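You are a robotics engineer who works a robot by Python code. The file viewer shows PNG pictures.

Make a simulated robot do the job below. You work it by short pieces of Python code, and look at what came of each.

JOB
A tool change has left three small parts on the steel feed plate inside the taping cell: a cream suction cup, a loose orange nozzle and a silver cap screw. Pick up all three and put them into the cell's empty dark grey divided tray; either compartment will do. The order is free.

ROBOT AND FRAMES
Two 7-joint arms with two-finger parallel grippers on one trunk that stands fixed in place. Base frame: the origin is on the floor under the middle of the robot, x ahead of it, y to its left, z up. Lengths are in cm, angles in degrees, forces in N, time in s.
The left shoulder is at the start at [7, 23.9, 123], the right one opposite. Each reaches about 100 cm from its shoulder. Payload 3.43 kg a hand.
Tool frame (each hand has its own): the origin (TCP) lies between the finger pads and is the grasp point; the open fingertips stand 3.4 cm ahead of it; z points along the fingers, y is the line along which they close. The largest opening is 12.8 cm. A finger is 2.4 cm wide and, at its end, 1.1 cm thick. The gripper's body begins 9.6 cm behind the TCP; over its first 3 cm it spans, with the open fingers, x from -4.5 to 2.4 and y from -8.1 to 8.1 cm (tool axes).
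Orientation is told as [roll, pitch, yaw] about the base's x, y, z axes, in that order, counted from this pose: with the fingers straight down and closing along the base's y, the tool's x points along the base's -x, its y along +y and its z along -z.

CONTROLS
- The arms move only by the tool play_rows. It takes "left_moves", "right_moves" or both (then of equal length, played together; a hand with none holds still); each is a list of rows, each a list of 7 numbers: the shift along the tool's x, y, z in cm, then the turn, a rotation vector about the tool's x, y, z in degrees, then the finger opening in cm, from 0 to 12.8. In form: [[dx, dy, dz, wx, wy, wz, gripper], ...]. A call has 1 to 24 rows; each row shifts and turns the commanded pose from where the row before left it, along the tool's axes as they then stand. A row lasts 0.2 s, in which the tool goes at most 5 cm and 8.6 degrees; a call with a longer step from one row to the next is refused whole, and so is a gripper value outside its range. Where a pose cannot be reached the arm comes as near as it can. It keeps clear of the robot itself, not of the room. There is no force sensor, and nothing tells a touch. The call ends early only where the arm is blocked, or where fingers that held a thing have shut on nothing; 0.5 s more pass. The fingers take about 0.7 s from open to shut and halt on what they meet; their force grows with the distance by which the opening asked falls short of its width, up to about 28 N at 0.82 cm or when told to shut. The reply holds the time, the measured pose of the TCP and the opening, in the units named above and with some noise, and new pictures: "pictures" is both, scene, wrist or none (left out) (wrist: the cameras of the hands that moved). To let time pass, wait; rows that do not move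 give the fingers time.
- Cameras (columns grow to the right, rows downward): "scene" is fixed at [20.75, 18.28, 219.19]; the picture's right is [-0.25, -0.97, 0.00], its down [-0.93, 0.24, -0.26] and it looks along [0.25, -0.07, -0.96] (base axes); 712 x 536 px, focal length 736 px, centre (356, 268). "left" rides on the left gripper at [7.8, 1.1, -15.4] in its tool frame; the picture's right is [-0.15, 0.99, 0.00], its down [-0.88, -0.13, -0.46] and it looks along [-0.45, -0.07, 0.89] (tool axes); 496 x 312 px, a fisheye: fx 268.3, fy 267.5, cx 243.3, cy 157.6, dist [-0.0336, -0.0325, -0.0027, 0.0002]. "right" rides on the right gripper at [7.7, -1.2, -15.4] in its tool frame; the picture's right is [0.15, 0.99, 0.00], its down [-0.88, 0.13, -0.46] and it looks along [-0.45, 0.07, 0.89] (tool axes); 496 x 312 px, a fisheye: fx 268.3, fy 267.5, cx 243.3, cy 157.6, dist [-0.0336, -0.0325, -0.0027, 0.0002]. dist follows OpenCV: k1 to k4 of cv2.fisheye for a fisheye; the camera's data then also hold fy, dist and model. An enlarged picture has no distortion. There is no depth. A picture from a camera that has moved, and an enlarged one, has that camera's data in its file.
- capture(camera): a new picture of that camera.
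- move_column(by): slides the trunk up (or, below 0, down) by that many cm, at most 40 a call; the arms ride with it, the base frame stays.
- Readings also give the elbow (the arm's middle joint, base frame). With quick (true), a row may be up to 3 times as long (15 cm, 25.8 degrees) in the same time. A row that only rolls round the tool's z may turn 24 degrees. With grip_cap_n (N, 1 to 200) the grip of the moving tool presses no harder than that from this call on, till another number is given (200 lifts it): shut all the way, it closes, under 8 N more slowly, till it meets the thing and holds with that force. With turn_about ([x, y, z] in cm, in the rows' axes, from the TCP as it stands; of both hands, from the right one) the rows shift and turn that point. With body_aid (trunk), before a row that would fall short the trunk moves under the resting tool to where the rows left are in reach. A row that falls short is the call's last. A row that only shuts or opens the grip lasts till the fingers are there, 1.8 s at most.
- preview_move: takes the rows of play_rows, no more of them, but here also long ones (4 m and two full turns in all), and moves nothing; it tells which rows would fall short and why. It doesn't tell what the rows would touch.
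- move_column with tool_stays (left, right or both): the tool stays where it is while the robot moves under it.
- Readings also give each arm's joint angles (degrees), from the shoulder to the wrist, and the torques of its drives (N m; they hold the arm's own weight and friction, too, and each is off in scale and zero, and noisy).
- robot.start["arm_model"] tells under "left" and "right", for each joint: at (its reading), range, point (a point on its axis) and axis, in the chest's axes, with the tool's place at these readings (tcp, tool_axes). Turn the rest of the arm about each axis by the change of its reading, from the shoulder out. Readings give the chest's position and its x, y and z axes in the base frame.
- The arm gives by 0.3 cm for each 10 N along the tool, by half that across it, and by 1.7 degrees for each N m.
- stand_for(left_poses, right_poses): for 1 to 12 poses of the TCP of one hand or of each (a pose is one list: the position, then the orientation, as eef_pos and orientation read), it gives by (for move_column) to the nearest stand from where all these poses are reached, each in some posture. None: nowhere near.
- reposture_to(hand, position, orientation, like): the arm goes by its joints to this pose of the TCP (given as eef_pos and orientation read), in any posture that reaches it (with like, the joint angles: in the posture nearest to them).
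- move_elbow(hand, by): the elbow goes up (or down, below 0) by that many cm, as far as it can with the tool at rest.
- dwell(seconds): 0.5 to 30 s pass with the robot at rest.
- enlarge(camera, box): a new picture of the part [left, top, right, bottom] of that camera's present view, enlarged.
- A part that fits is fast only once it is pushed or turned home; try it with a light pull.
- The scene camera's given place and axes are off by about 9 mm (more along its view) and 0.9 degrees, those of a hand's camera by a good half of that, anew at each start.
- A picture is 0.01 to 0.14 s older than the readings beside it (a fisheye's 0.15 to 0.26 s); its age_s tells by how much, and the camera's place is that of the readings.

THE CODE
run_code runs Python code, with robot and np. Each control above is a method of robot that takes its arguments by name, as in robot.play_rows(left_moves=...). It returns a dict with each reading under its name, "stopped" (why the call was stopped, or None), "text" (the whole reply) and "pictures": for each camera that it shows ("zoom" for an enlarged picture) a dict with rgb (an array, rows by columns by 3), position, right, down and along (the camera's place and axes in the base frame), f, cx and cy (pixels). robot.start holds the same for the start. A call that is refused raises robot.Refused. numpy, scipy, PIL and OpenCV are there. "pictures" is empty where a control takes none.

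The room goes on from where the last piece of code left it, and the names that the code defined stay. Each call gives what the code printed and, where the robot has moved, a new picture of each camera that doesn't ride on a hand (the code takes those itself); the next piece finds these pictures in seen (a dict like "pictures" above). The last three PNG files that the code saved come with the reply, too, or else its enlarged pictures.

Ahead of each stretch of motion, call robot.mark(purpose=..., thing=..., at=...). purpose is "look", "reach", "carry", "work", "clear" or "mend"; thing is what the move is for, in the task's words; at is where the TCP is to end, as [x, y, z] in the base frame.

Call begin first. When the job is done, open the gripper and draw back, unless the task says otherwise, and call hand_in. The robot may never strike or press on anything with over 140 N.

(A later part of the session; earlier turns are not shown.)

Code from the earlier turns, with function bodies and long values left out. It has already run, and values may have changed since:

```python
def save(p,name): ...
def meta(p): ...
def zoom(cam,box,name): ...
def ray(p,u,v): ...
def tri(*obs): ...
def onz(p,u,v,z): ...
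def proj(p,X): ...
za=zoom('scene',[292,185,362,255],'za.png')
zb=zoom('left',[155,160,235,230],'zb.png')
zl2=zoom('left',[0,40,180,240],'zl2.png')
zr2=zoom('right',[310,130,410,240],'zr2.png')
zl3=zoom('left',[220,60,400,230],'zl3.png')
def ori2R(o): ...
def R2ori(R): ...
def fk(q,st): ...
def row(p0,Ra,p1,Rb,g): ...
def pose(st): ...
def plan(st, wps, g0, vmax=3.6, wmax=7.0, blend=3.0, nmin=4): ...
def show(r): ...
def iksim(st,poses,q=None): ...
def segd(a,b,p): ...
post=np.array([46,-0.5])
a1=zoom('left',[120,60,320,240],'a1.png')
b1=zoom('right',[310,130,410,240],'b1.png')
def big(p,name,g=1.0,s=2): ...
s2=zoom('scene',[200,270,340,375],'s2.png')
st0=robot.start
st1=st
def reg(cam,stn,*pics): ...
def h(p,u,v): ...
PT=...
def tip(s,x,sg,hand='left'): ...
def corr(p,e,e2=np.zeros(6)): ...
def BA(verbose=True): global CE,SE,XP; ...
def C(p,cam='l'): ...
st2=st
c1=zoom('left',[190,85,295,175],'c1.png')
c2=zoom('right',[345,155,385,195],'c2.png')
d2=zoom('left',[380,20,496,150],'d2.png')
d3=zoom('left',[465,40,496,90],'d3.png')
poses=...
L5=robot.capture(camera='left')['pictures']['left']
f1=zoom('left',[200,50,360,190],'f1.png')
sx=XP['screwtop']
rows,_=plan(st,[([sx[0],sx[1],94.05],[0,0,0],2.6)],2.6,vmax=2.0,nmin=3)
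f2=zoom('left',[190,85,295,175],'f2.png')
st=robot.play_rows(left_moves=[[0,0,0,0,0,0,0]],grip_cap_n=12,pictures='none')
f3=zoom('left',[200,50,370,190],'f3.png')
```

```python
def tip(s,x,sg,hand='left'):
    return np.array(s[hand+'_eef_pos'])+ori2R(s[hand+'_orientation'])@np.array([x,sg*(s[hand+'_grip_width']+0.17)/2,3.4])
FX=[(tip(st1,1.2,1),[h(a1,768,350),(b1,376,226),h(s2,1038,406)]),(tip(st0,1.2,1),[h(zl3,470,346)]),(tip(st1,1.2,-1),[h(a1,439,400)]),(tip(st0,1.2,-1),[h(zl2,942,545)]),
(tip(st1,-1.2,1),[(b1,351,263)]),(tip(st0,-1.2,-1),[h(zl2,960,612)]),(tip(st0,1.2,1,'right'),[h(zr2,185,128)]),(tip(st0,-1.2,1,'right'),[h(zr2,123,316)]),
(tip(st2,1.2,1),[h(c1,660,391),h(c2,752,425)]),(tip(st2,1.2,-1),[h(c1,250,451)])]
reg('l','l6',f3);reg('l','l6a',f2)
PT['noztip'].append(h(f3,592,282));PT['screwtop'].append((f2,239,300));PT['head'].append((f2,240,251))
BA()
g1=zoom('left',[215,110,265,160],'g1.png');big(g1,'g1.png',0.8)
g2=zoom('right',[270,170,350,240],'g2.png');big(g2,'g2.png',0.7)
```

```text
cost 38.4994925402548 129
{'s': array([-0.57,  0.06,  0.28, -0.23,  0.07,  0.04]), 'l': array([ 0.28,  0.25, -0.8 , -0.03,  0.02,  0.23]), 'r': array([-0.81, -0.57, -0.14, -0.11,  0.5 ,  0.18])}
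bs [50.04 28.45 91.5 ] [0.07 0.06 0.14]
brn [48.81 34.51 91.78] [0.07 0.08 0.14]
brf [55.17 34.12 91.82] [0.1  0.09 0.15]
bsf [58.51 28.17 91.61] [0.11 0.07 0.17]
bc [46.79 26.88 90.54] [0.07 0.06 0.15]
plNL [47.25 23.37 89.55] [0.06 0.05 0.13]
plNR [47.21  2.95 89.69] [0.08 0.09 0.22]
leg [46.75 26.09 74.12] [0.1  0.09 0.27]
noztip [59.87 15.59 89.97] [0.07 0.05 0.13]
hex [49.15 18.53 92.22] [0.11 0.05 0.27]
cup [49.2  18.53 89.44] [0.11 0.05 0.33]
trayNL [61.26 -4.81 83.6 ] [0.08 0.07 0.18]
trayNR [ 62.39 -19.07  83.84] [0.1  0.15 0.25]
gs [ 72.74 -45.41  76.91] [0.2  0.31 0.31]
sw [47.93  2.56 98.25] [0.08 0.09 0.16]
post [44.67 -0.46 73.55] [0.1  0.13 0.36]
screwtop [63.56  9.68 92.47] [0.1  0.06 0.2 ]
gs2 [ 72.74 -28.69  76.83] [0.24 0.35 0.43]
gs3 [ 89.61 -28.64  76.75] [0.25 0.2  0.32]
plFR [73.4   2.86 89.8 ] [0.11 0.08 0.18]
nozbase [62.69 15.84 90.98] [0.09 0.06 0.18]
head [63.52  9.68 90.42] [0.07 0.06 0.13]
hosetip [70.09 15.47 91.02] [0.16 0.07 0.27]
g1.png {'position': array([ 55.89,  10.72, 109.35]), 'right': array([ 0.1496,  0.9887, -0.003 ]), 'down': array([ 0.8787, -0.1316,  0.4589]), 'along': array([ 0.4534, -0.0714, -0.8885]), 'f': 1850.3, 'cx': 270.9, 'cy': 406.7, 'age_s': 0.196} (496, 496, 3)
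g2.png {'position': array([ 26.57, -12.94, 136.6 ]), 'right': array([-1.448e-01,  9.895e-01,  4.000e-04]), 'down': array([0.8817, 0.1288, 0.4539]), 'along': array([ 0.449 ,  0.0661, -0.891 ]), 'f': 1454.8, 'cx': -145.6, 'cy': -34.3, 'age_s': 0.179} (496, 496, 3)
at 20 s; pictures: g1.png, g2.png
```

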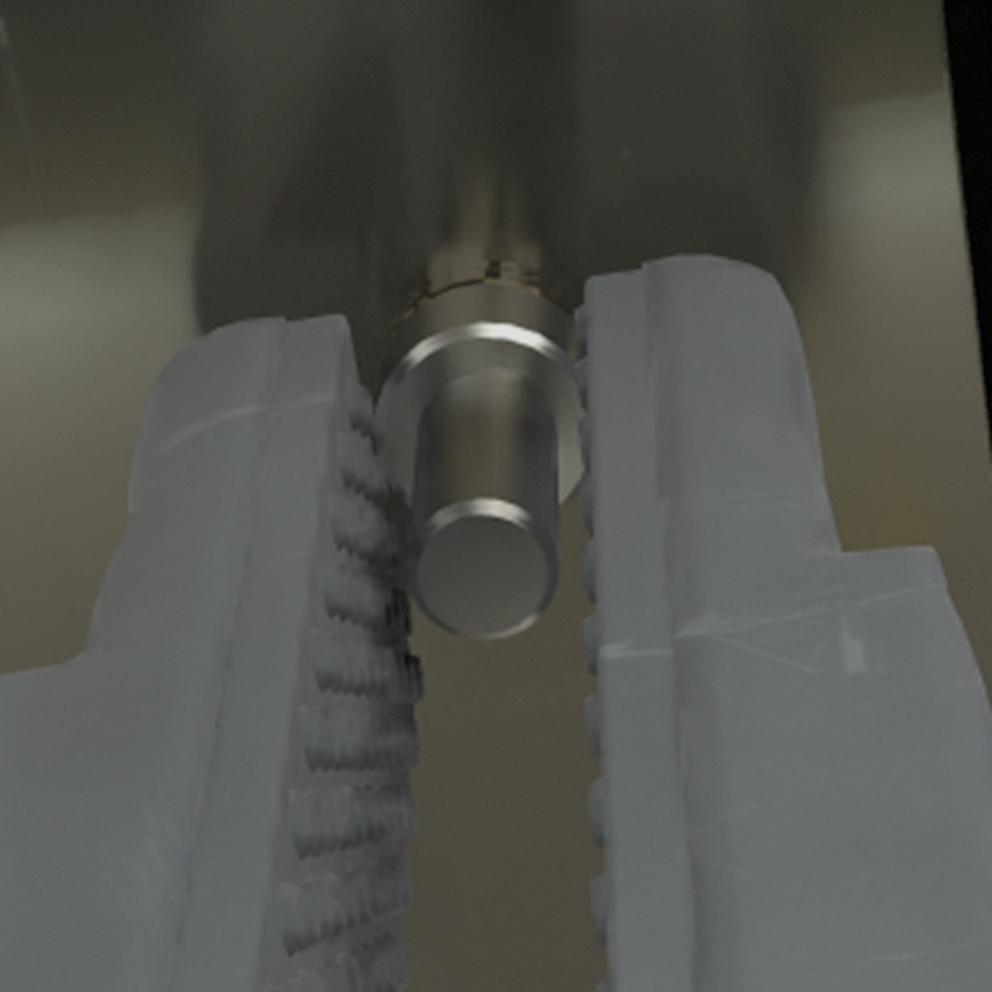

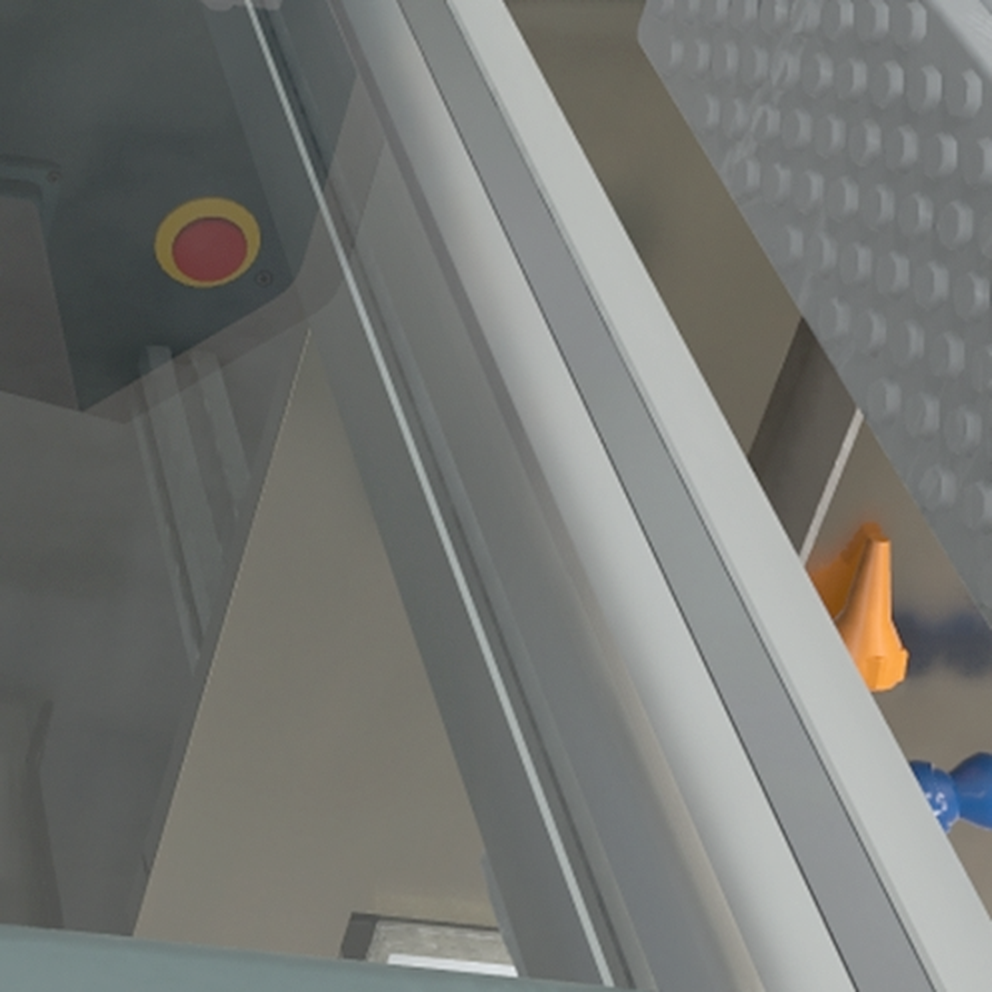

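```python
robot.mark(purpose='carry',thing='silver cap screw',at=[67.5,-13.5,80.1])
st=robot.play_rows(left_moves=[[0,0,-0.3,0,0,0,0],[0,0,-0.6,0,0,0,0],[0,0,-0.5,0,0,0,0]],pictures='none');show(st)
g3=zoom('left',[215,110,265,160],'g3.png');big(g3,'g3.png',0.8)
```

```text
None 20.7 [63.75, 9.64, 95.55] [-0.2, -0.2, -0.2] grip 1.21 elbow [46.71, 39.17, 117.64] q [81.9, 25.1, -83.2, 92.0, -97.5, 93.2, -113.9] tau [41.57, 2.58, 6.88, 4.18, 0.3, 0.34, -0.13] chest [0.46, -0.01, 122.92]
g3.png {'position': array([ 56.17,  10.75, 110.89]), 'right': array([ 0.1488,  0.9889, -0.0059]), 'down': array([ 0.8791, -0.1295,  0.4587]), 'along': array([ 0.4528, -0.0734, -0.8886]), 'f': 1850.3, 'cx': 270.9, 'cy': 406.7, 'age_s': 0.194} (496, 496, 3)
at 21 s; pictures: scene, g3.png
```

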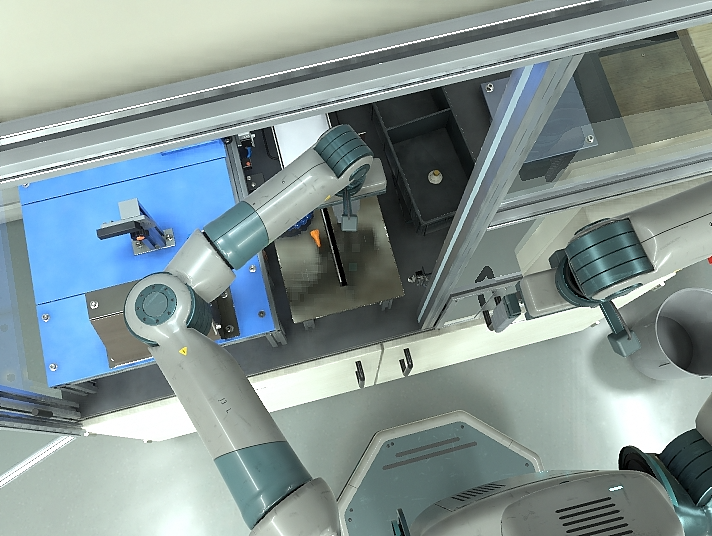

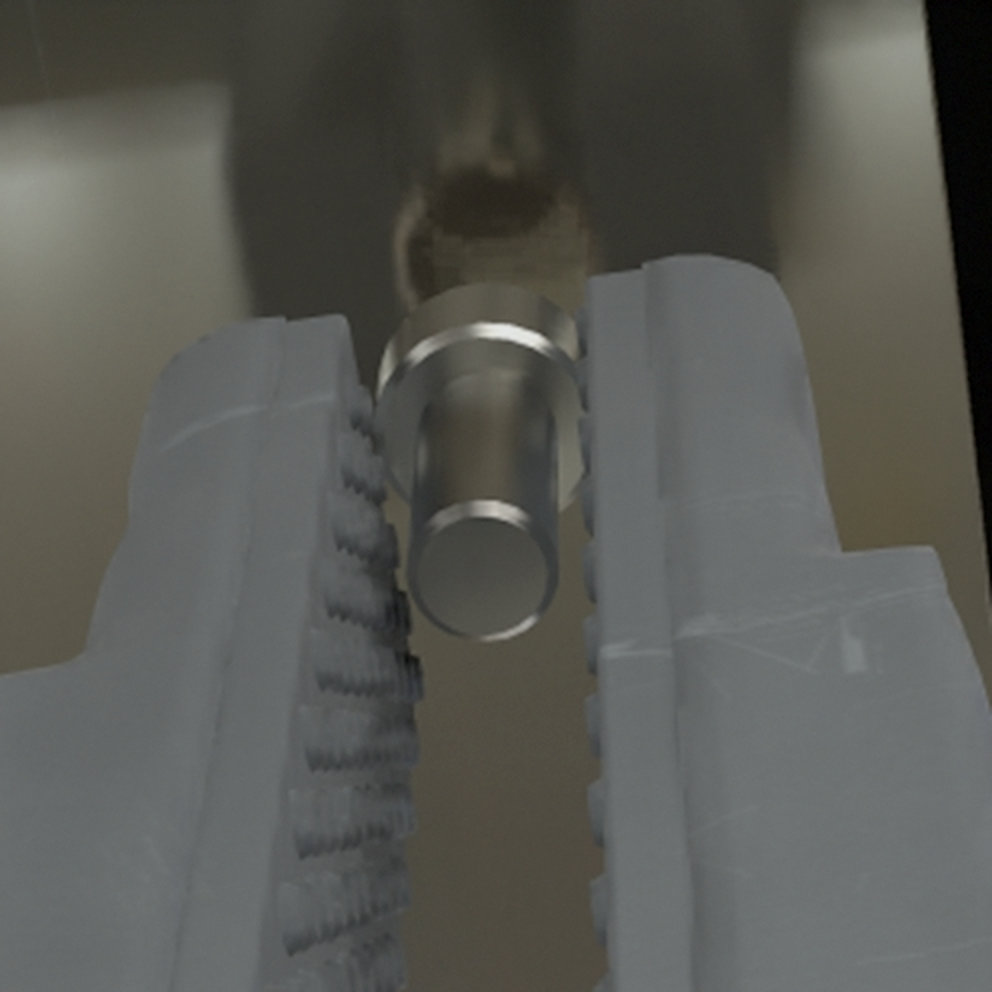

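```python
robot.mark(purpose='carry',thing='silver cap screw',at=[68.2,-13.7,80.3])
rows,poses=plan(st,[([64.2,7.5,97.5],[-0.5,-0.5,0],0),([66.3,-3,97],[-4,-3,0],0),([67.8,-13,90.5],[-7,-4,0],0),([68.2,-13.7,80.35],[-7,-4,0],0)],0,vmax=3.0,blend=[2,5,4])
out=iksim(st,poses);q,pts=out[-1];print(q.round(),pts[3].round(1),segd(pts[3][:2],pts[5][:2],post))
pv=robot.preview_move(left_moves=rows)['text'];print(len(rows),pv)
if 'every row is in reach' in pv:
    st=robot.play_rows(left_moves=rows,pictures='none');show(st)
    e3=zoom('left',[110,10,380,220],'e3.png');big(e3,'e3.png',0.6)
```

```text
[  71.   -6.  -88.   53. -108.   74. -121.] [ 47.1  16.2 109.4] 10.636238691456976
14 every row is in reach
None 24.6 [68.23, -13.66, 80.28] [-6.7, -3.8, 0.3] grip 1.21 elbow [46.99, 16.88, 109.76] q [71.7, -5.4, -88.8, 54.1, -106.8, 73.9, -119.3] tau [42.96, -1.33, 5.32, 6.06, 0.3, 0.18, 0.1] chest [0.5, -0.15, 122.83]
e3.png {'position': array([ 59.39, -10.74,  94.88]), 'right': array([ 0.1501,  0.9829, -0.107 ]), 'down': array([ 0.8483, -0.0725,  0.5246]), 'along': array([ 0.5078, -0.1695, -0.8446]), 'f': 378.4, 'cx': 243.6, 'cy': 334.0, 'age_s': 0.184} (496, 496, 3)
at 25 s; pictures: scene, e3.png
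```

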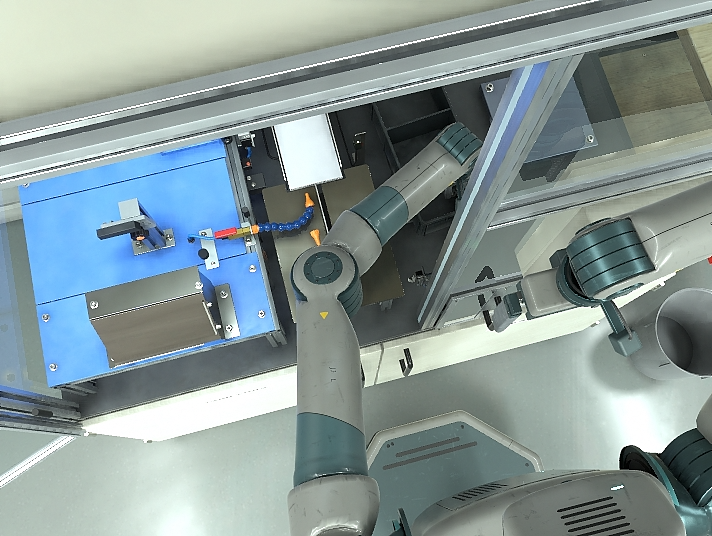

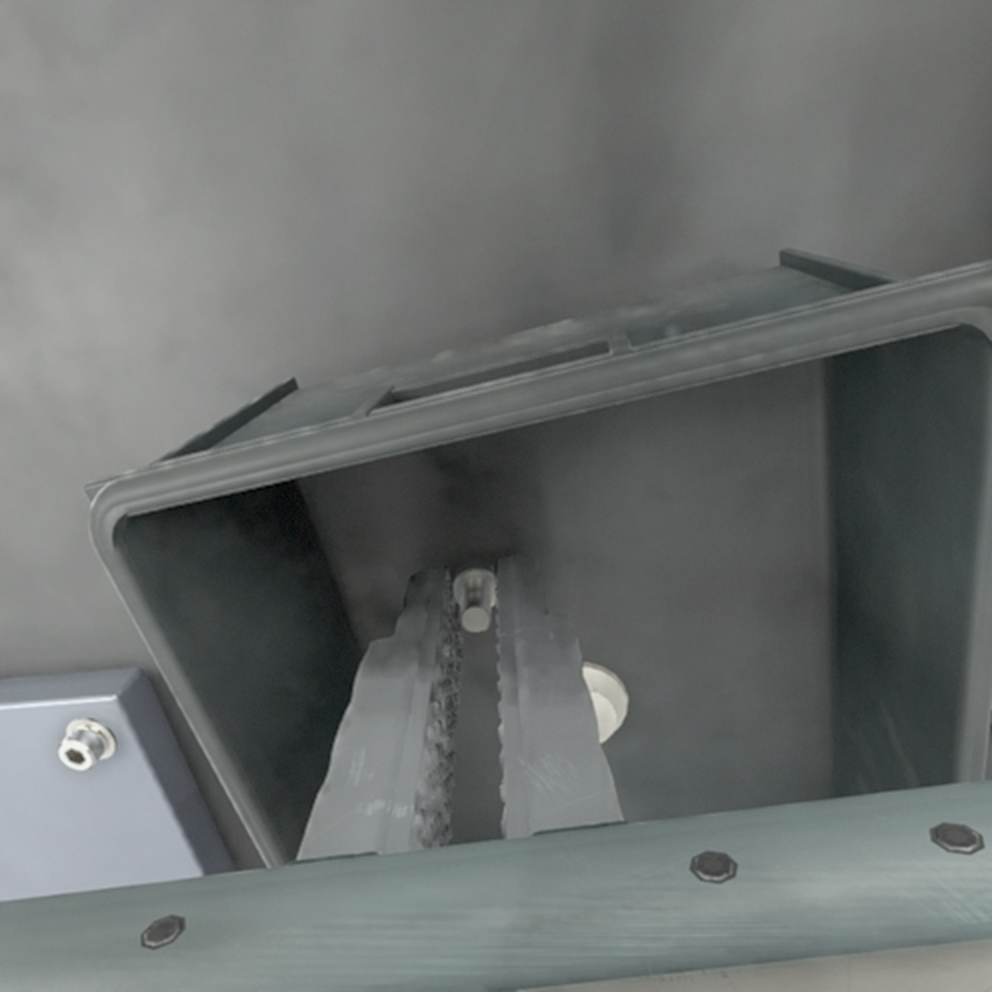

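```python
robot.mark(purpose='clear',thing='silver cap screw',at=[67.2,-12,90])
st=robot.play_rows(left_moves=[[0,0,0,0,0,0,2.8]],pictures='none');show(st)
e4=zoom('left',[190,85,295,175],'e4.png');big(e4,'e4.png',0.6,1)
rows,poses=plan(st,[([67.7,-12.9,87.5],[-7,-4,0],2.8),([65.3,-4.5,98],[-4,-2,0],2.6),([61.3,15.9,99],[0,0,0],2.1),([61.3,16.05,96.0],[0,0,0],2.1)],2.8,blend=[3,5,2.6])
robot.mark(purpose='reach',thing='loose orange nozzle',at=[61.7,16.1,93.5])
st=robot.play_rows(left_moves=rows,pictures='none');show(st);st7=st
L7=robot.capture(camera='left')['pictures']['left'];big(L7,'l7.png',0.8)
n1=zoom('left',[185,80,295,180],'n1.png');big(n1,'n1.png',0.8)
```

```text
None 25.2 [68.26, -13.71, 80.26] [-6.7, -3.7, 0.3] grip 2.84 elbow [47.18, 16.41, 109.63] q [71.7, -5.6, -88.8, 53.8, -106.7, 73.9, -119.5] tau [42.23, -1.72, 4.97, 6.11, 0.27, 0.28, -0.05] chest [0.5, -0.16, 122.83]
e4.png {'position': array([ 59.48, -10.83,  94.87]), 'right': array([ 0.1481,  0.9834, -0.105 ]), 'down': array([ 0.8491, -0.0721,  0.5233]), 'along': array([ 0.5071, -0.1666, -0.8456]), 'f': 1213.9, 'cx': 251.9, 'cy': 379.6, 'age_s': 0.183} (496, 496, 3)
None 29.6 [61.45, 16.12, 96.04] [-0.2, 0.1, -0.2] grip 2.2 elbow [44.09, 45.45, 117.87] q [81.4, 34.4, -82.5, 100.1, -96.6, 93.5, -115.1] tau [37.89, 2.76, 6.71, 4.32, 0.29, 0.37, -0.09] chest [0.41, -0.04, 123.03]
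n1.png {'position': array([ 53.6 ,  17.52, 111.34]), 'right': array([ 0.1489,  0.9888, -0.0045]), 'down': array([ 0.8802, -0.1304,  0.4563]), 'along': array([ 0.4506, -0.0719, -0.8898]), 'f': 1152.2, 'cx': 263.1, 'cy': 374.3, 'age_s': 0.189} (496, 496, 3)
at 30 s; pictures: scene, e4.png, l7.png, n1.png
```

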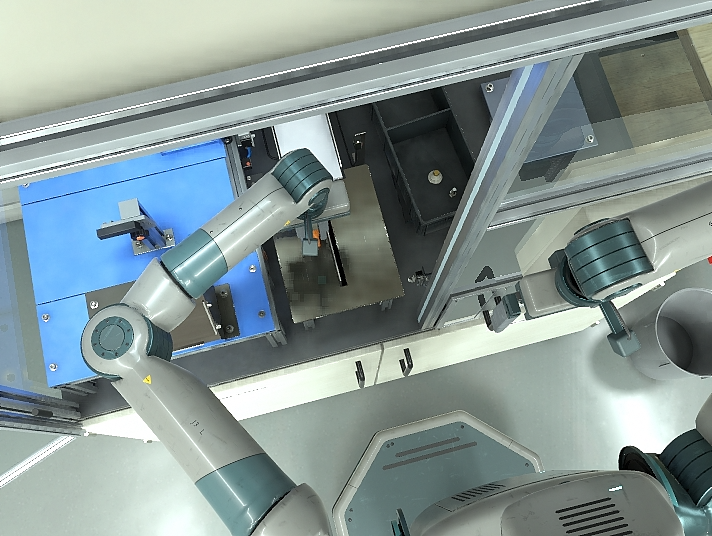

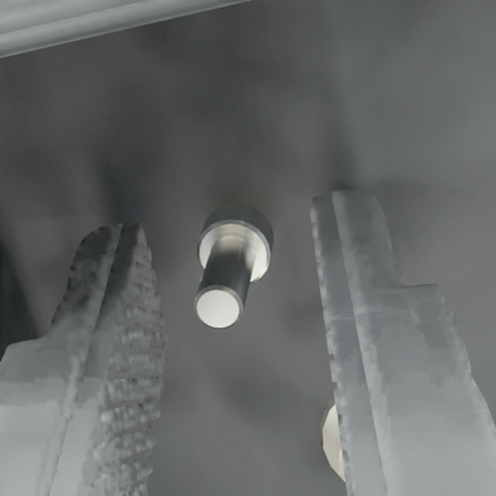

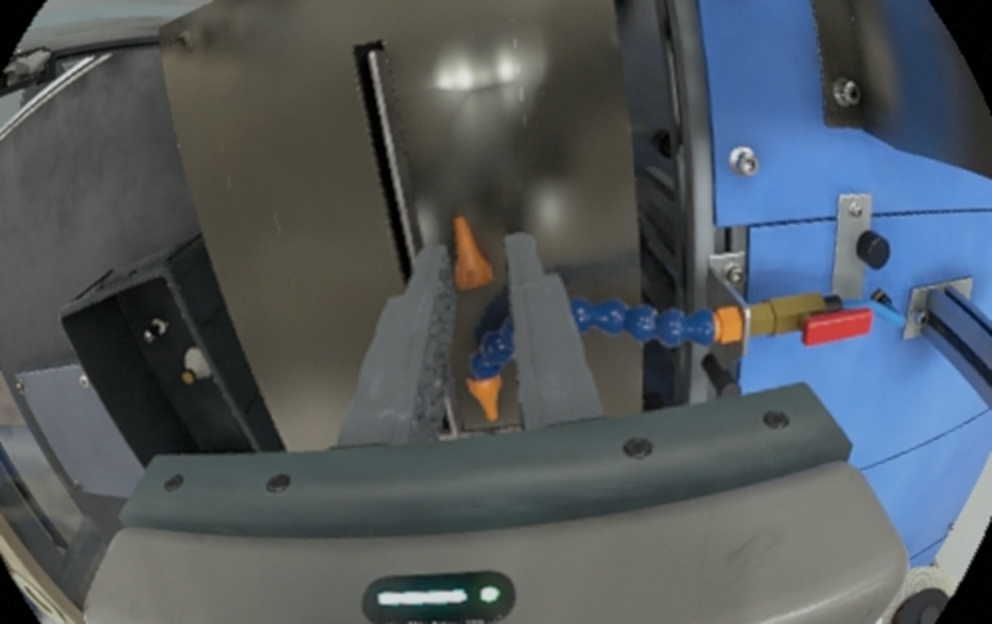

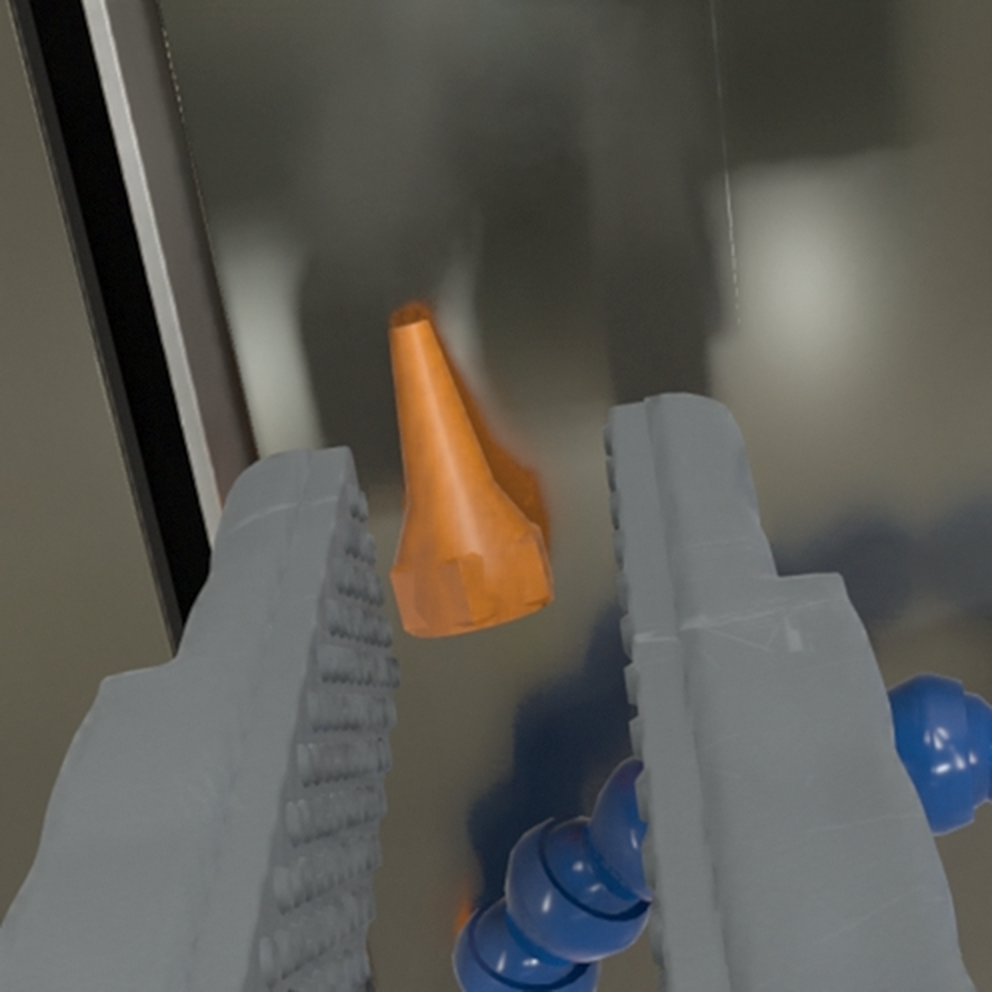

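```python
reg('l','l7',n1,L7)
Cn=C(n1)
for z in (89.5,89.75,90):
    print(z,'rail foot',onz(*h(Cn,165,40),z),onz(*h(Cn,255,440),z),'rail top',onz(*h(Cn,104,0),z+1.6),onz(*h(Cn,222,510),z+1.6),onz(*h(C(f3),439,0),z+1.6),onz(*h(C(f3),485,600),z+1.6))
    print('   noz',[onz(*h(Cn,*uv),z+0.8) for uv in [(390,572),(404,628),(540,530),(553,597)]],onz(*h(Cn,410,320),z+0.25))
    print('   noz from the side',[onz(*h(C(f3),*uv),z+0.8) for uv in [(567,455),(679,432)]])
p,R=pose(st)
for zt in (92.4,92.64):print('fingers',[onz(*h(Cn,*uv),zt) for uv in [(349,447),(240,475),(610,407),(735,410)]])
print(onz(*h(Cn,180,655),96.6),onz(*h(Cn,105,680),96.6))
```

```text
89.5 rail foot [56.95 13.74 89.5 ] [61.02 13.76 89.5 ] rail top [56.29 13.57 91.1 ] [61.14 13.58 91.1 ] [55.95 13.56 91.1 ] [64.04 13.57 91.1 ]
   noz [array([62.36, 14.98, 90.3 ]), array([63.  , 15.01, 90.3 ]), array([62.13, 16.57, 90.3 ]), array([62.89, 16.59, 90.3 ])] [59.93 15.6  89.75]
   noz from the side [array([62.24, 15.05, 90.3 ]), array([62.15, 16.71, 90.3 ])]
89.75 rail foot [56.91 13.78 89.75] [60.93 13.81 89.75] rail top [56.26 13.62 91.35] [61.05 13.63 91.35] [55.95 13.53 91.35] [63.93 13.54 91.35]
   noz [array([62.26, 15.01, 90.55]), array([62.89, 15.05, 90.55]), array([62.04, 16.59, 90.55]), array([62.78, 16.61, 90.55])] [59.86 15.62 90.  ]
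   noz from the side [array([62.16, 15.  , 90.55]), array([62.07, 16.63, 90.55])]
90 rail foot [56.87 13.83 90.  ] [60.85 13.85 90.  ] rail top [56.22 13.67 91.6 ] [60.96 13.68 91.6 ] [55.95 13.5  91.6 ] [63.83 13.5  91.6 ]
   noz [array([62.16, 15.05, 90.8 ]), array([62.78, 15.08, 90.8 ]), array([61.94, 16.6 , 90.8 ]), array([62.67, 16.62, 90.8 ])] [59.79 15.65 90.25]
   noz from the side [array([62.08, 14.95, 90.8 ]), array([61.99, 16.56, 90.8 ])]
fingers [array([60.25, 15.11, 92.4 ]), array([60.36, 14.08, 92.4 ]), array([60.23, 17.49, 92.4 ]), array([60.43, 18.59, 92.4 ])]
fingers [array([60.17, 15.14, 92.64]), array([60.28, 14.12, 92.64]), array([60.15, 17.49, 92.64]), array([60.35, 18.58, 92.64])]
[60.23 14.14 96.6 ] [60.34 13.54 96.6 ]
at 30 s; pictures: none, as the robot has not moved
```

```python
robot.mark(purpose='reach',thing='loose orange nozzle',at=[61.85,15.9,93.55])
rows=[[0,-0.08,0.55,0,0,0,2.1],[-0.05,-0.08,0.8,0,0,0,2.1],[-0.15,-0.04,0.7,0,0,0,2.1],[-0.2,0,0.42,0,0,0,2.1]]
st=robot.play_rows(left_moves=rows,pictures='none');show(st)
n2=zoom('left',[185,80,295,180],'n2.png');big(n2,'n2.png',0.8)
```

```text
None 30.8 [61.77, 15.82, 93.43] [-0.2, 0.1, -0.2] grip 2.2 elbow [43.57, 45.22, 116.7] q [79.5, 33.7, -83.4, 98.8, -98.6, 91.7, -115.8] tau [37.56, 2.38, 6.62, 3.6, 0.13, 0.28, -0.09] chest [0.41, -0.04, 123.03]
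n2.png {'position': array([ 53.89,  17.21, 108.73]), 'right': array([ 0.1496,  0.9887, -0.0032]), 'down': array([ 0.88  , -0.1318,  0.4563]), 'along': array([ 0.4508, -0.071 , -0.8898]), 'f': 1152.2, 'cx': 263.1, 'cy': 374.3, 'age_s': 0.169} (496, 496, 3)
at 31 s; pictures: scene, n2.png
```

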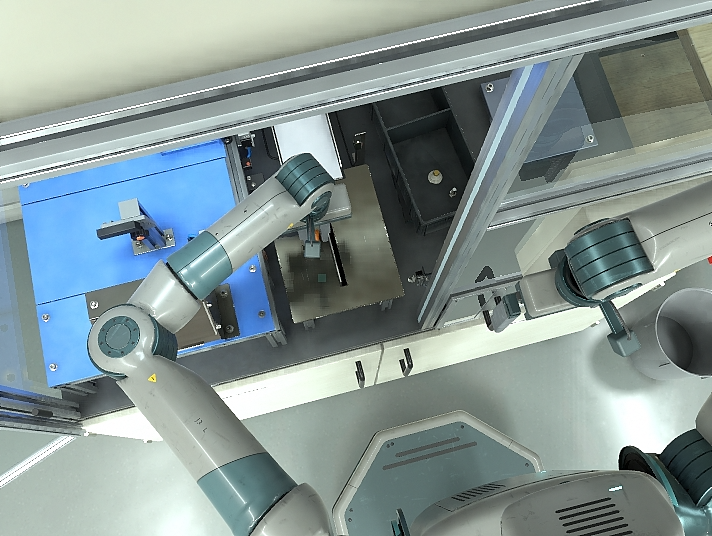

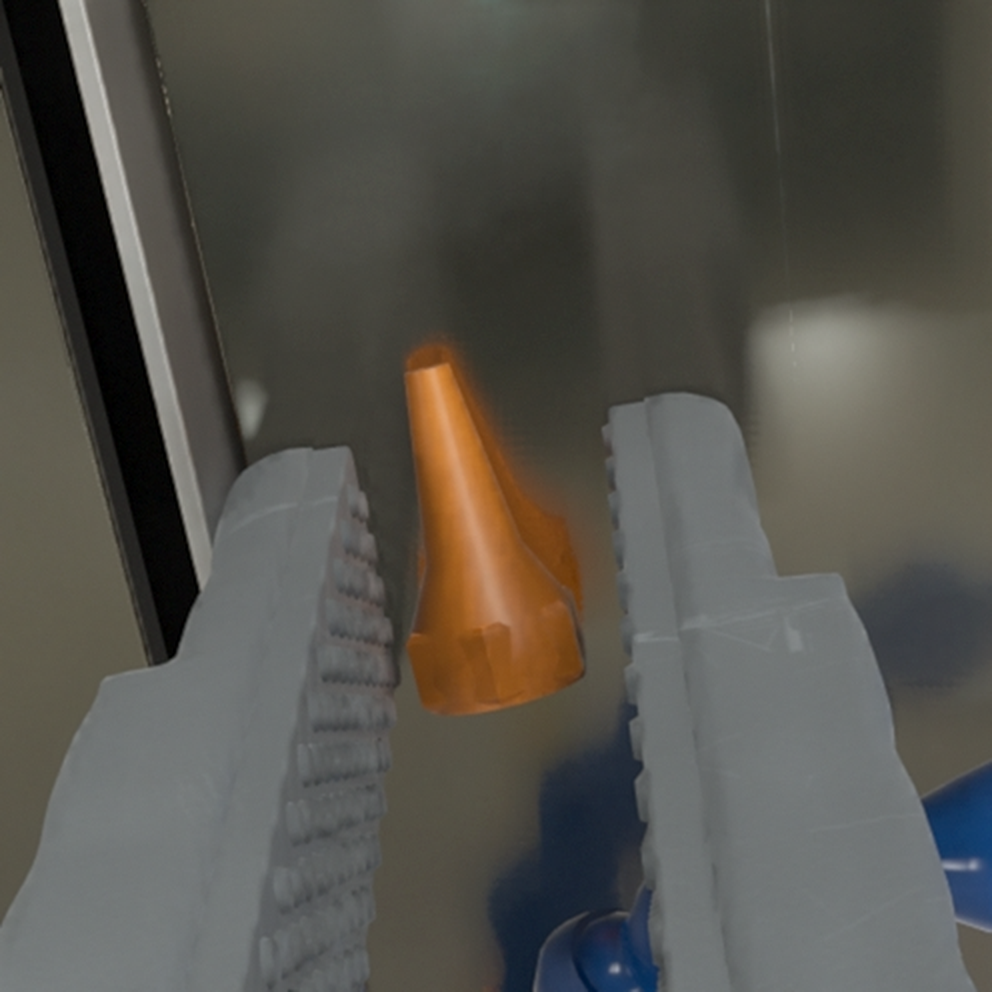

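```python
st=robot.play_rows(left_moves=[[0,0,0,0,0,0,0]],grip_cap_n=10,pictures='none');show(st)
n3=zoom('left',[185,80,295,180],'n3.png');big(n3,'n3.png',0.8)
```

```text
None 31.7 [61.76, 15.78, 93.43] [-0.2, 0.2, -0.2] grip 1.69 elbow [43.57, 45.22, 116.7] q [79.5, 33.7, -83.4, 98.7, -98.5, 91.8, -115.8] tau [38.32, 3.39, 7.16, 4.67, 0.37, 0.36, -0.04] chest [0.41, -0.04, 123.03]
n3.png {'position': array([ 53.91,  17.16, 108.74]), 'right': array([ 0.1498,  0.9887, -0.0027]), 'down': array([ 0.8808, -0.1323,  0.4548]), 'along': array([ 0.4493, -0.0704, -0.8905]), 'f': 1152.2, 'cx': 263.1, 'cy': 374.3, 'age_s': 0.2} (496, 496, 3)
at 32 s; pictures: scene, n3.png
```

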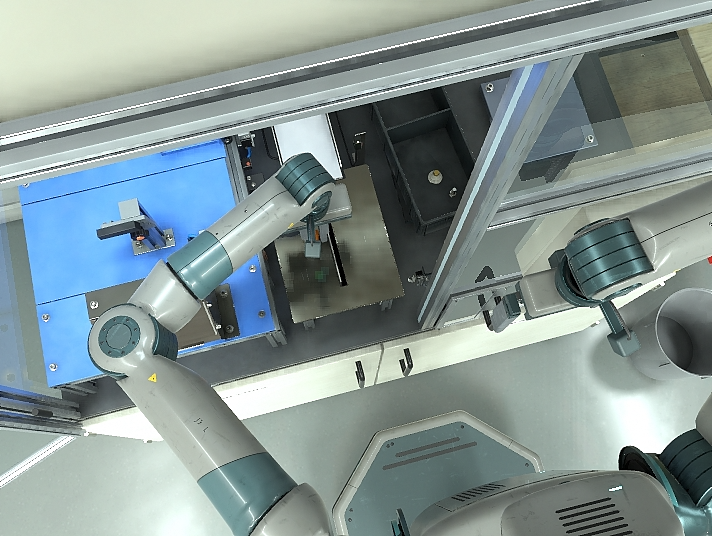

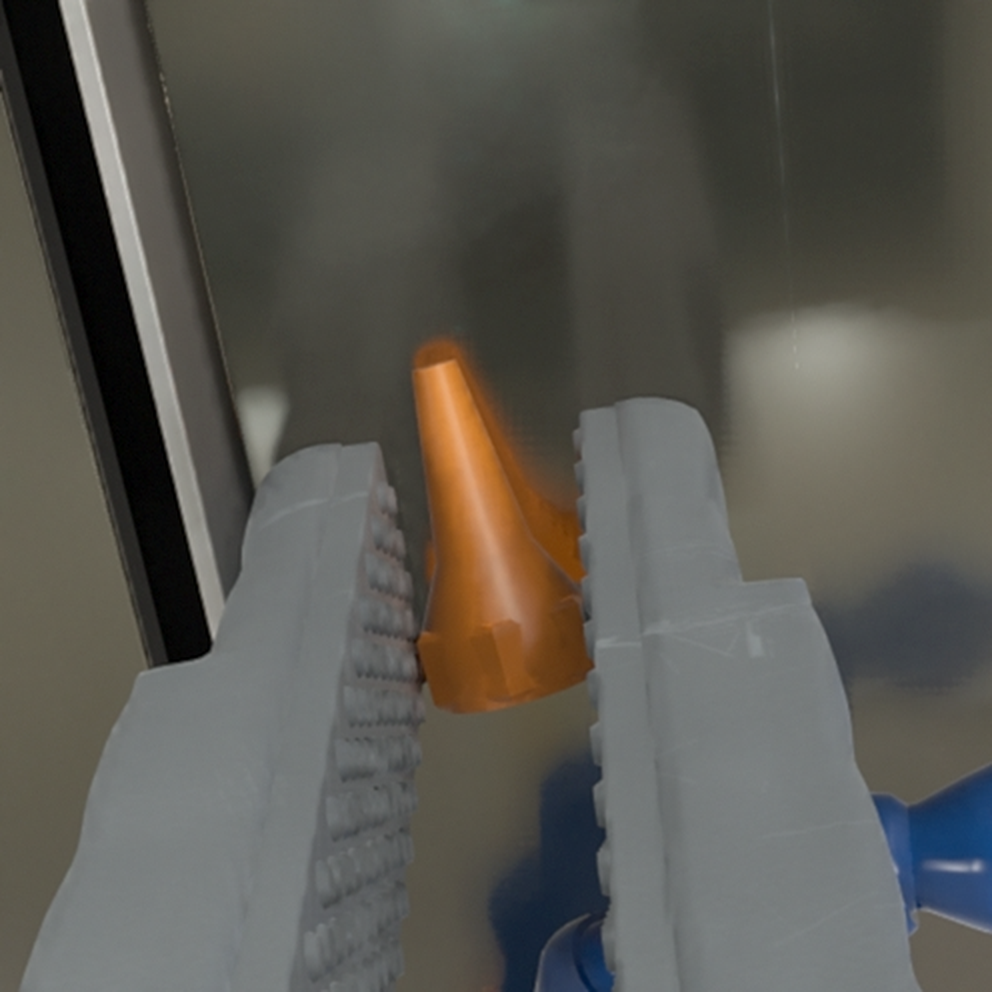

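```python
robot.mark(purpose='carry',thing='loose orange nozzle',at=[66.8,-9.3,79.8])
rows,_=plan(st,[([61.7,15.85,96.6],[0,0,0],0)],0,vmax=1.6)
st=robot.play_rows(left_moves=rows,pictures='none');show(st)
n4=zoom('left',[185,80,295,180],'n4.png')
t1=zoom('scene',[395,145,475,235],'t1.png');big(t1,'t1.png',0.6,1)
print('cup',onz(C(seen['scene'],'s'),434.5,177,75.7),'screw',onz(C(seen['scene'],'s'),452,193,76))
```

```text
None 33.3 [61.57, 15.97, 96.6] [0.0, -0.3, -0.1] grip 1.69 elbow [44.13, 45.15, 118.21] q [82.0, 33.8, -82.3, 99.8, -96.5, 94.2, -114.8] tau [39.2, 2.41, 6.9, 4.13, 0.3, 0.23, -0.13] chest [0.42, -0.03, 123.03]
n4.png {'position': array([ 53.77,  17.03, 112.  ]), 'right': array([0.1485, 0.9889, 0.0015]), 'down': array([ 0.8786, -0.1328,  0.4586]), 'along': array([ 0.4537, -0.0667, -0.8886]), 'f': 1152.2, 'cx': 263.1, 'cy': 374.3, 'age_s': 0.196} (496, 496, 3)
t1.png {'position': array([ 20.75,  18.28, 219.19]), 'right': array([-0.2477, -0.9688,  0.    ]), 'down': array([-0.9348,  0.239 , -0.2625]), 'along': array([ 0.2544, -0.065 , -0.9649]), 'f': 4385.2, 'cx': -114.5, 'cy': 732.5, 'age_s': 0.08} (536, 712, 3)
cup [ 72.96 -11.54  75.7 ] screw [ 68.55 -14.    76.  ]
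at 33 s; pictures: scene, n4.png, t1.png
```

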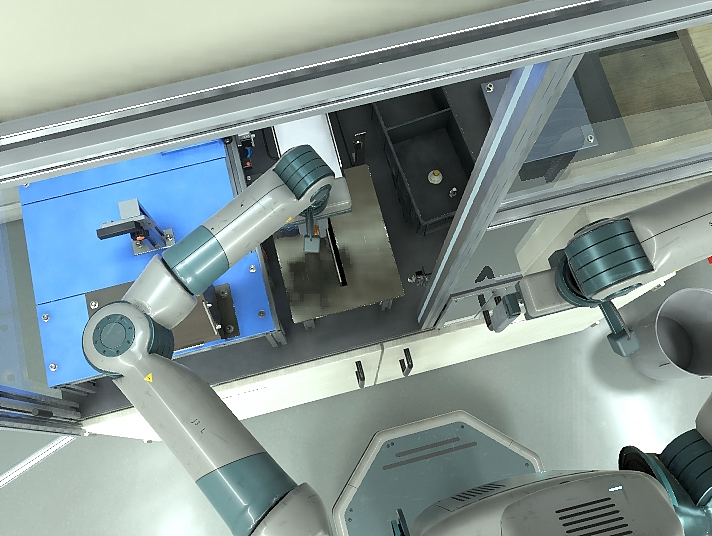

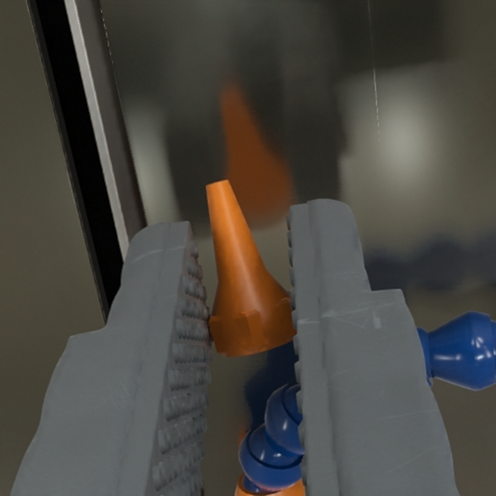

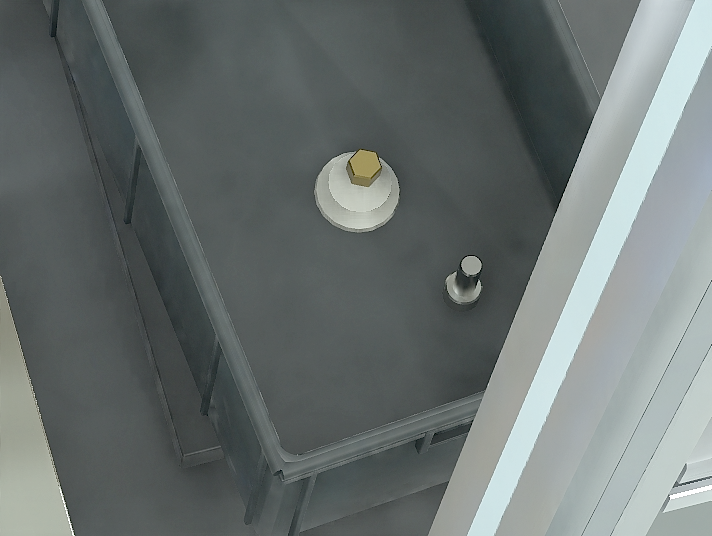

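```python
robot.mark(purpose='carry',thing='loose orange nozzle',at=[67.2,-9.5,79.8])
rows,poses=plan(st,[([62.1,13,97.5],[0,0,0],0),([65.5,-3,97],[-3,-2,0],0),([66.9,-9.3,91],[-5,-3,0],0),([67.2,-9.5,79.8],[-5,-3,0],0)],0,vmax=3.2,blend=[2,5,4])
pv=robot.preview_move(left_moves=rows)['text'];print(len(rows),pv)
if 'every row is in reach' in pv:
    st=robot.play_rows(left_moves=rows,pictures='none');show(st)
    e5=zoom('left',[150,50,350,210],'e5.png');big(e5,'e5.png',0.6)
```

```text
15 every row is in reach
None 37.5 [67.35, -9.47, 79.71] [-4.9, -2.9, 0.2] grip 1.69 elbow [47.39, 20.48, 109.45] q [71.2, -0.2, -89.3, 61.1, -107.4, 76.0, -117.4] tau [42.91, -1.36, 5.67, 6.06, 0.22, 0.38, -0.06] chest [0.5, -0.16, 123.0]
e5.png {'position': array([58.64, -7.08, 94.48]), 'right': array([ 0.1469,  0.9863, -0.0757]), 'down': array([ 0.8571, -0.0887,  0.5076]), 'along': array([ 0.4938, -0.1395, -0.8583]), 'f': 587.1, 'cx': 229.0, 'cy': 320.5, 'age_s': 0.186} (496, 496, 3)
at 38 s; pictures: scene, e5.png
```

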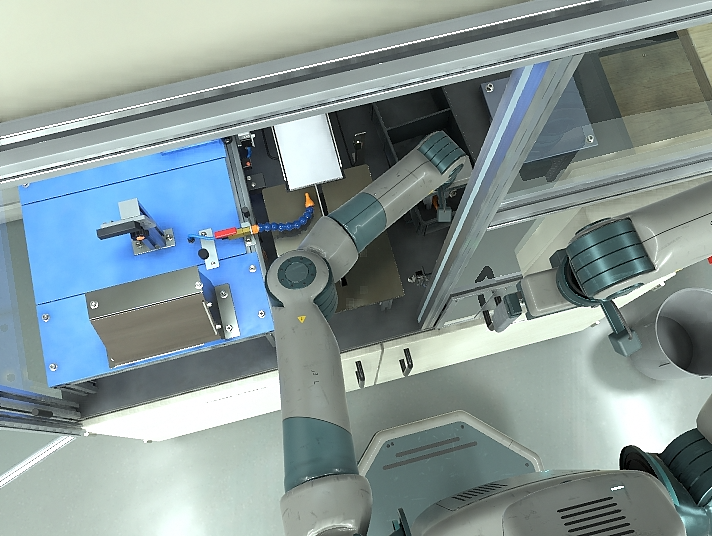

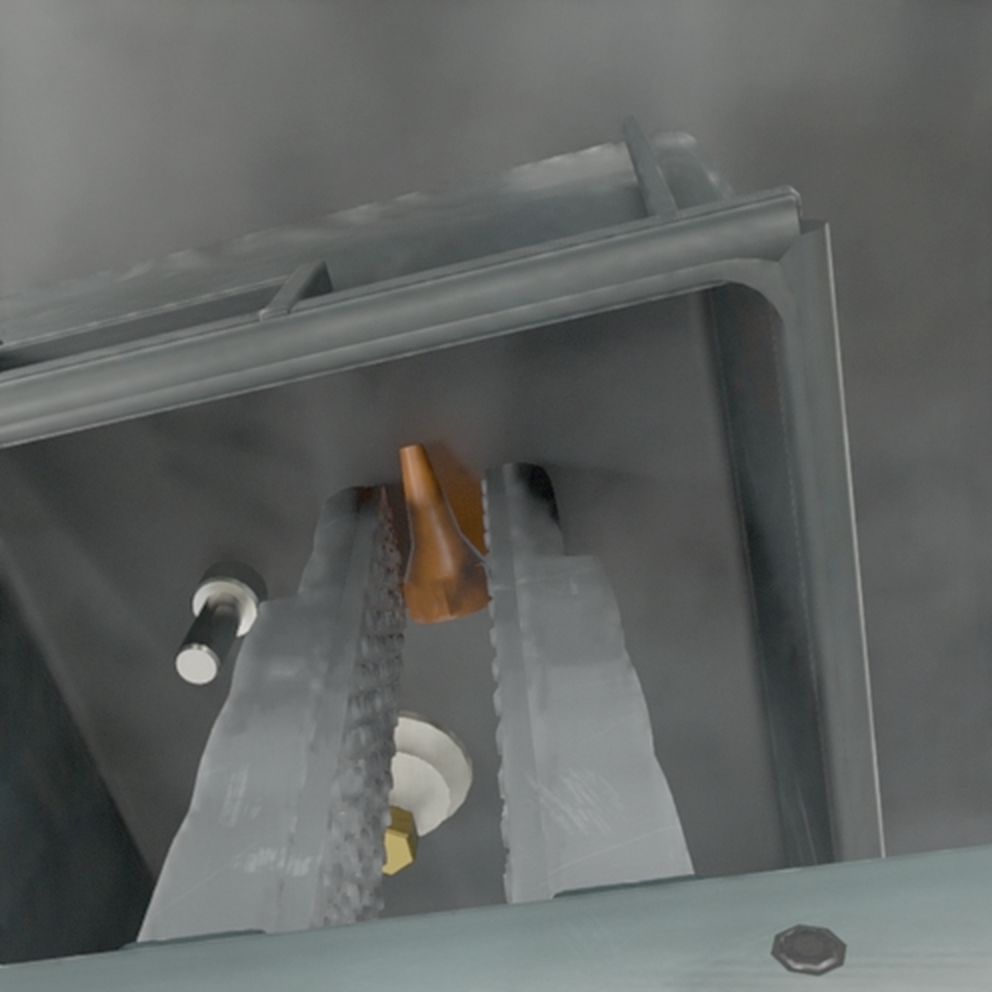

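```python
robot.mark(purpose='clear',thing='loose orange nozzle',at=[50,20,110])
st=robot.play_rows(left_moves=[[0,0,0,0,0,0,2.9]],pictures='none');show(st)
rows,poses=plan(st,[([66.9,-8.8,89],[-5,-3,0],2.9),([65,-3.5,101],[-3,-2,0],4),([59,12,107],[0,0,0],12.8),([50,20,110],[0,0,0],12.8)],2.9,vmax=4.0,blend=[3,6,6])
st=robot.play_rows(left_moves=rows,grip_cap_n=200,pictures='none');show(st)
t2=zoom('scene',[340,60,560,260],'t2.png');big(t2,'t2.png',0.7,1)
t3=zoom('scene',[200,120,430,335],'t3.png')
```

```text
None 38.1 [67.33, -9.52, 79.69] [-4.9, -2.8, 0.3] grip 2.87 elbow [47.52, 20.54, 109.01] q [71.2, -0.3, -89.3, 60.8, -107.4, 76.0, -117.6] tau [41.56, -0.48, 5.58, 5.97, 0.19, 0.35, -0.07] chest [0.5, -0.17, 123.0]
None 42.4 [49.97, 20.19, 109.94] [-0.2, -0.3, -0.3] grip 12.77 elbow [39.53, 51.37, 126.0] q [93.8, 44.5, -76.6, 121.5, -79.6, 101.9, -102.0] tau [33.33, 0.62, 6.14, 1.3, 0.13, 0.3, -0.04] chest [0.52, 0.02, 123.05]
t2.png {'position': array([ 20.75,  18.28, 219.19]), 'right': array([-0.2477, -0.9688,  0.    ]), 'down': array([-0.9348,  0.239 , -0.2625]), 'along': array([ 0.2544, -0.065 , -0.9649]), 'f': 1973.3, 'cx': 104.1, 'cy': 557.4, 'age_s': 0.092} (536, 712, 3)
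t3.png {'position': array([ 20.75,  18.28, 219.19]), 'right': array([-0.2477, -0.9688,  0.    ]), 'down': array([-0.9348,  0.239 , -0.2625]), 'along': array([ 0.2544, -0.065 , -0.9649]), 'f': 1835.7, 'cx': 458.2, 'cy': 369.0, 'age_s': 0.092} (536, 712, 3)
at 42 s; pictures: scene, t2.png, t3.png
```

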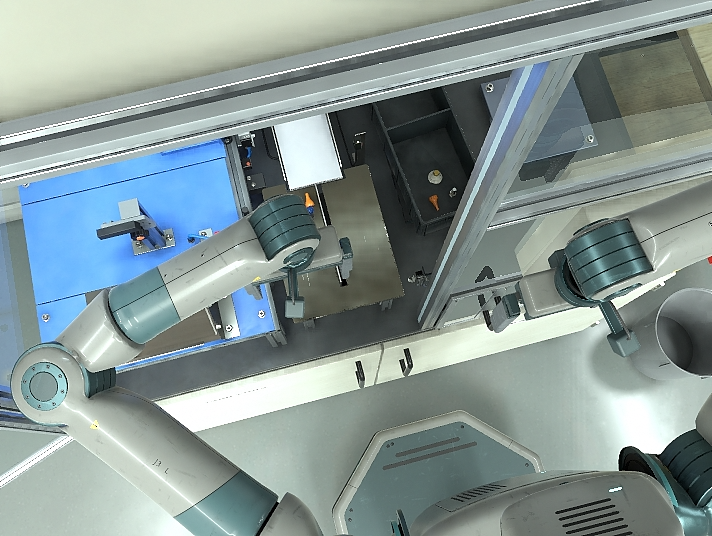

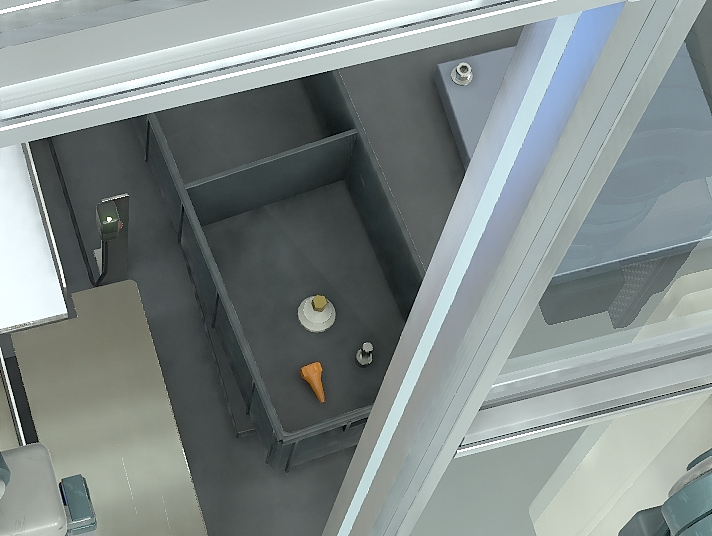

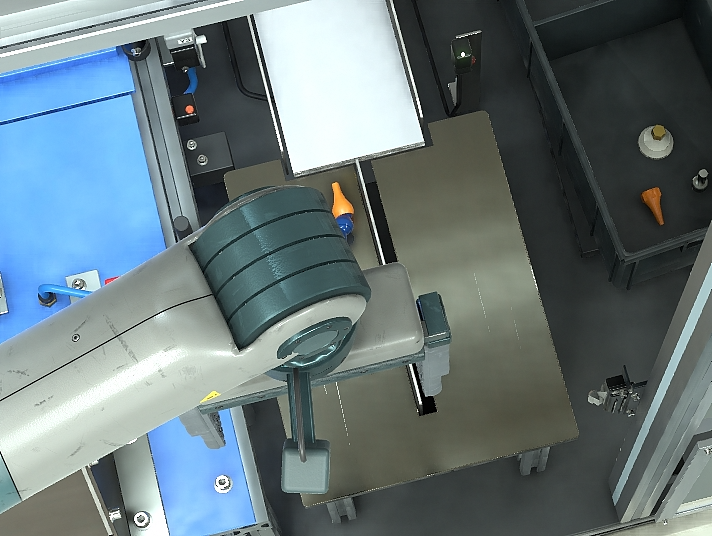

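Request:
hand_in()

```text
Handed in.
```

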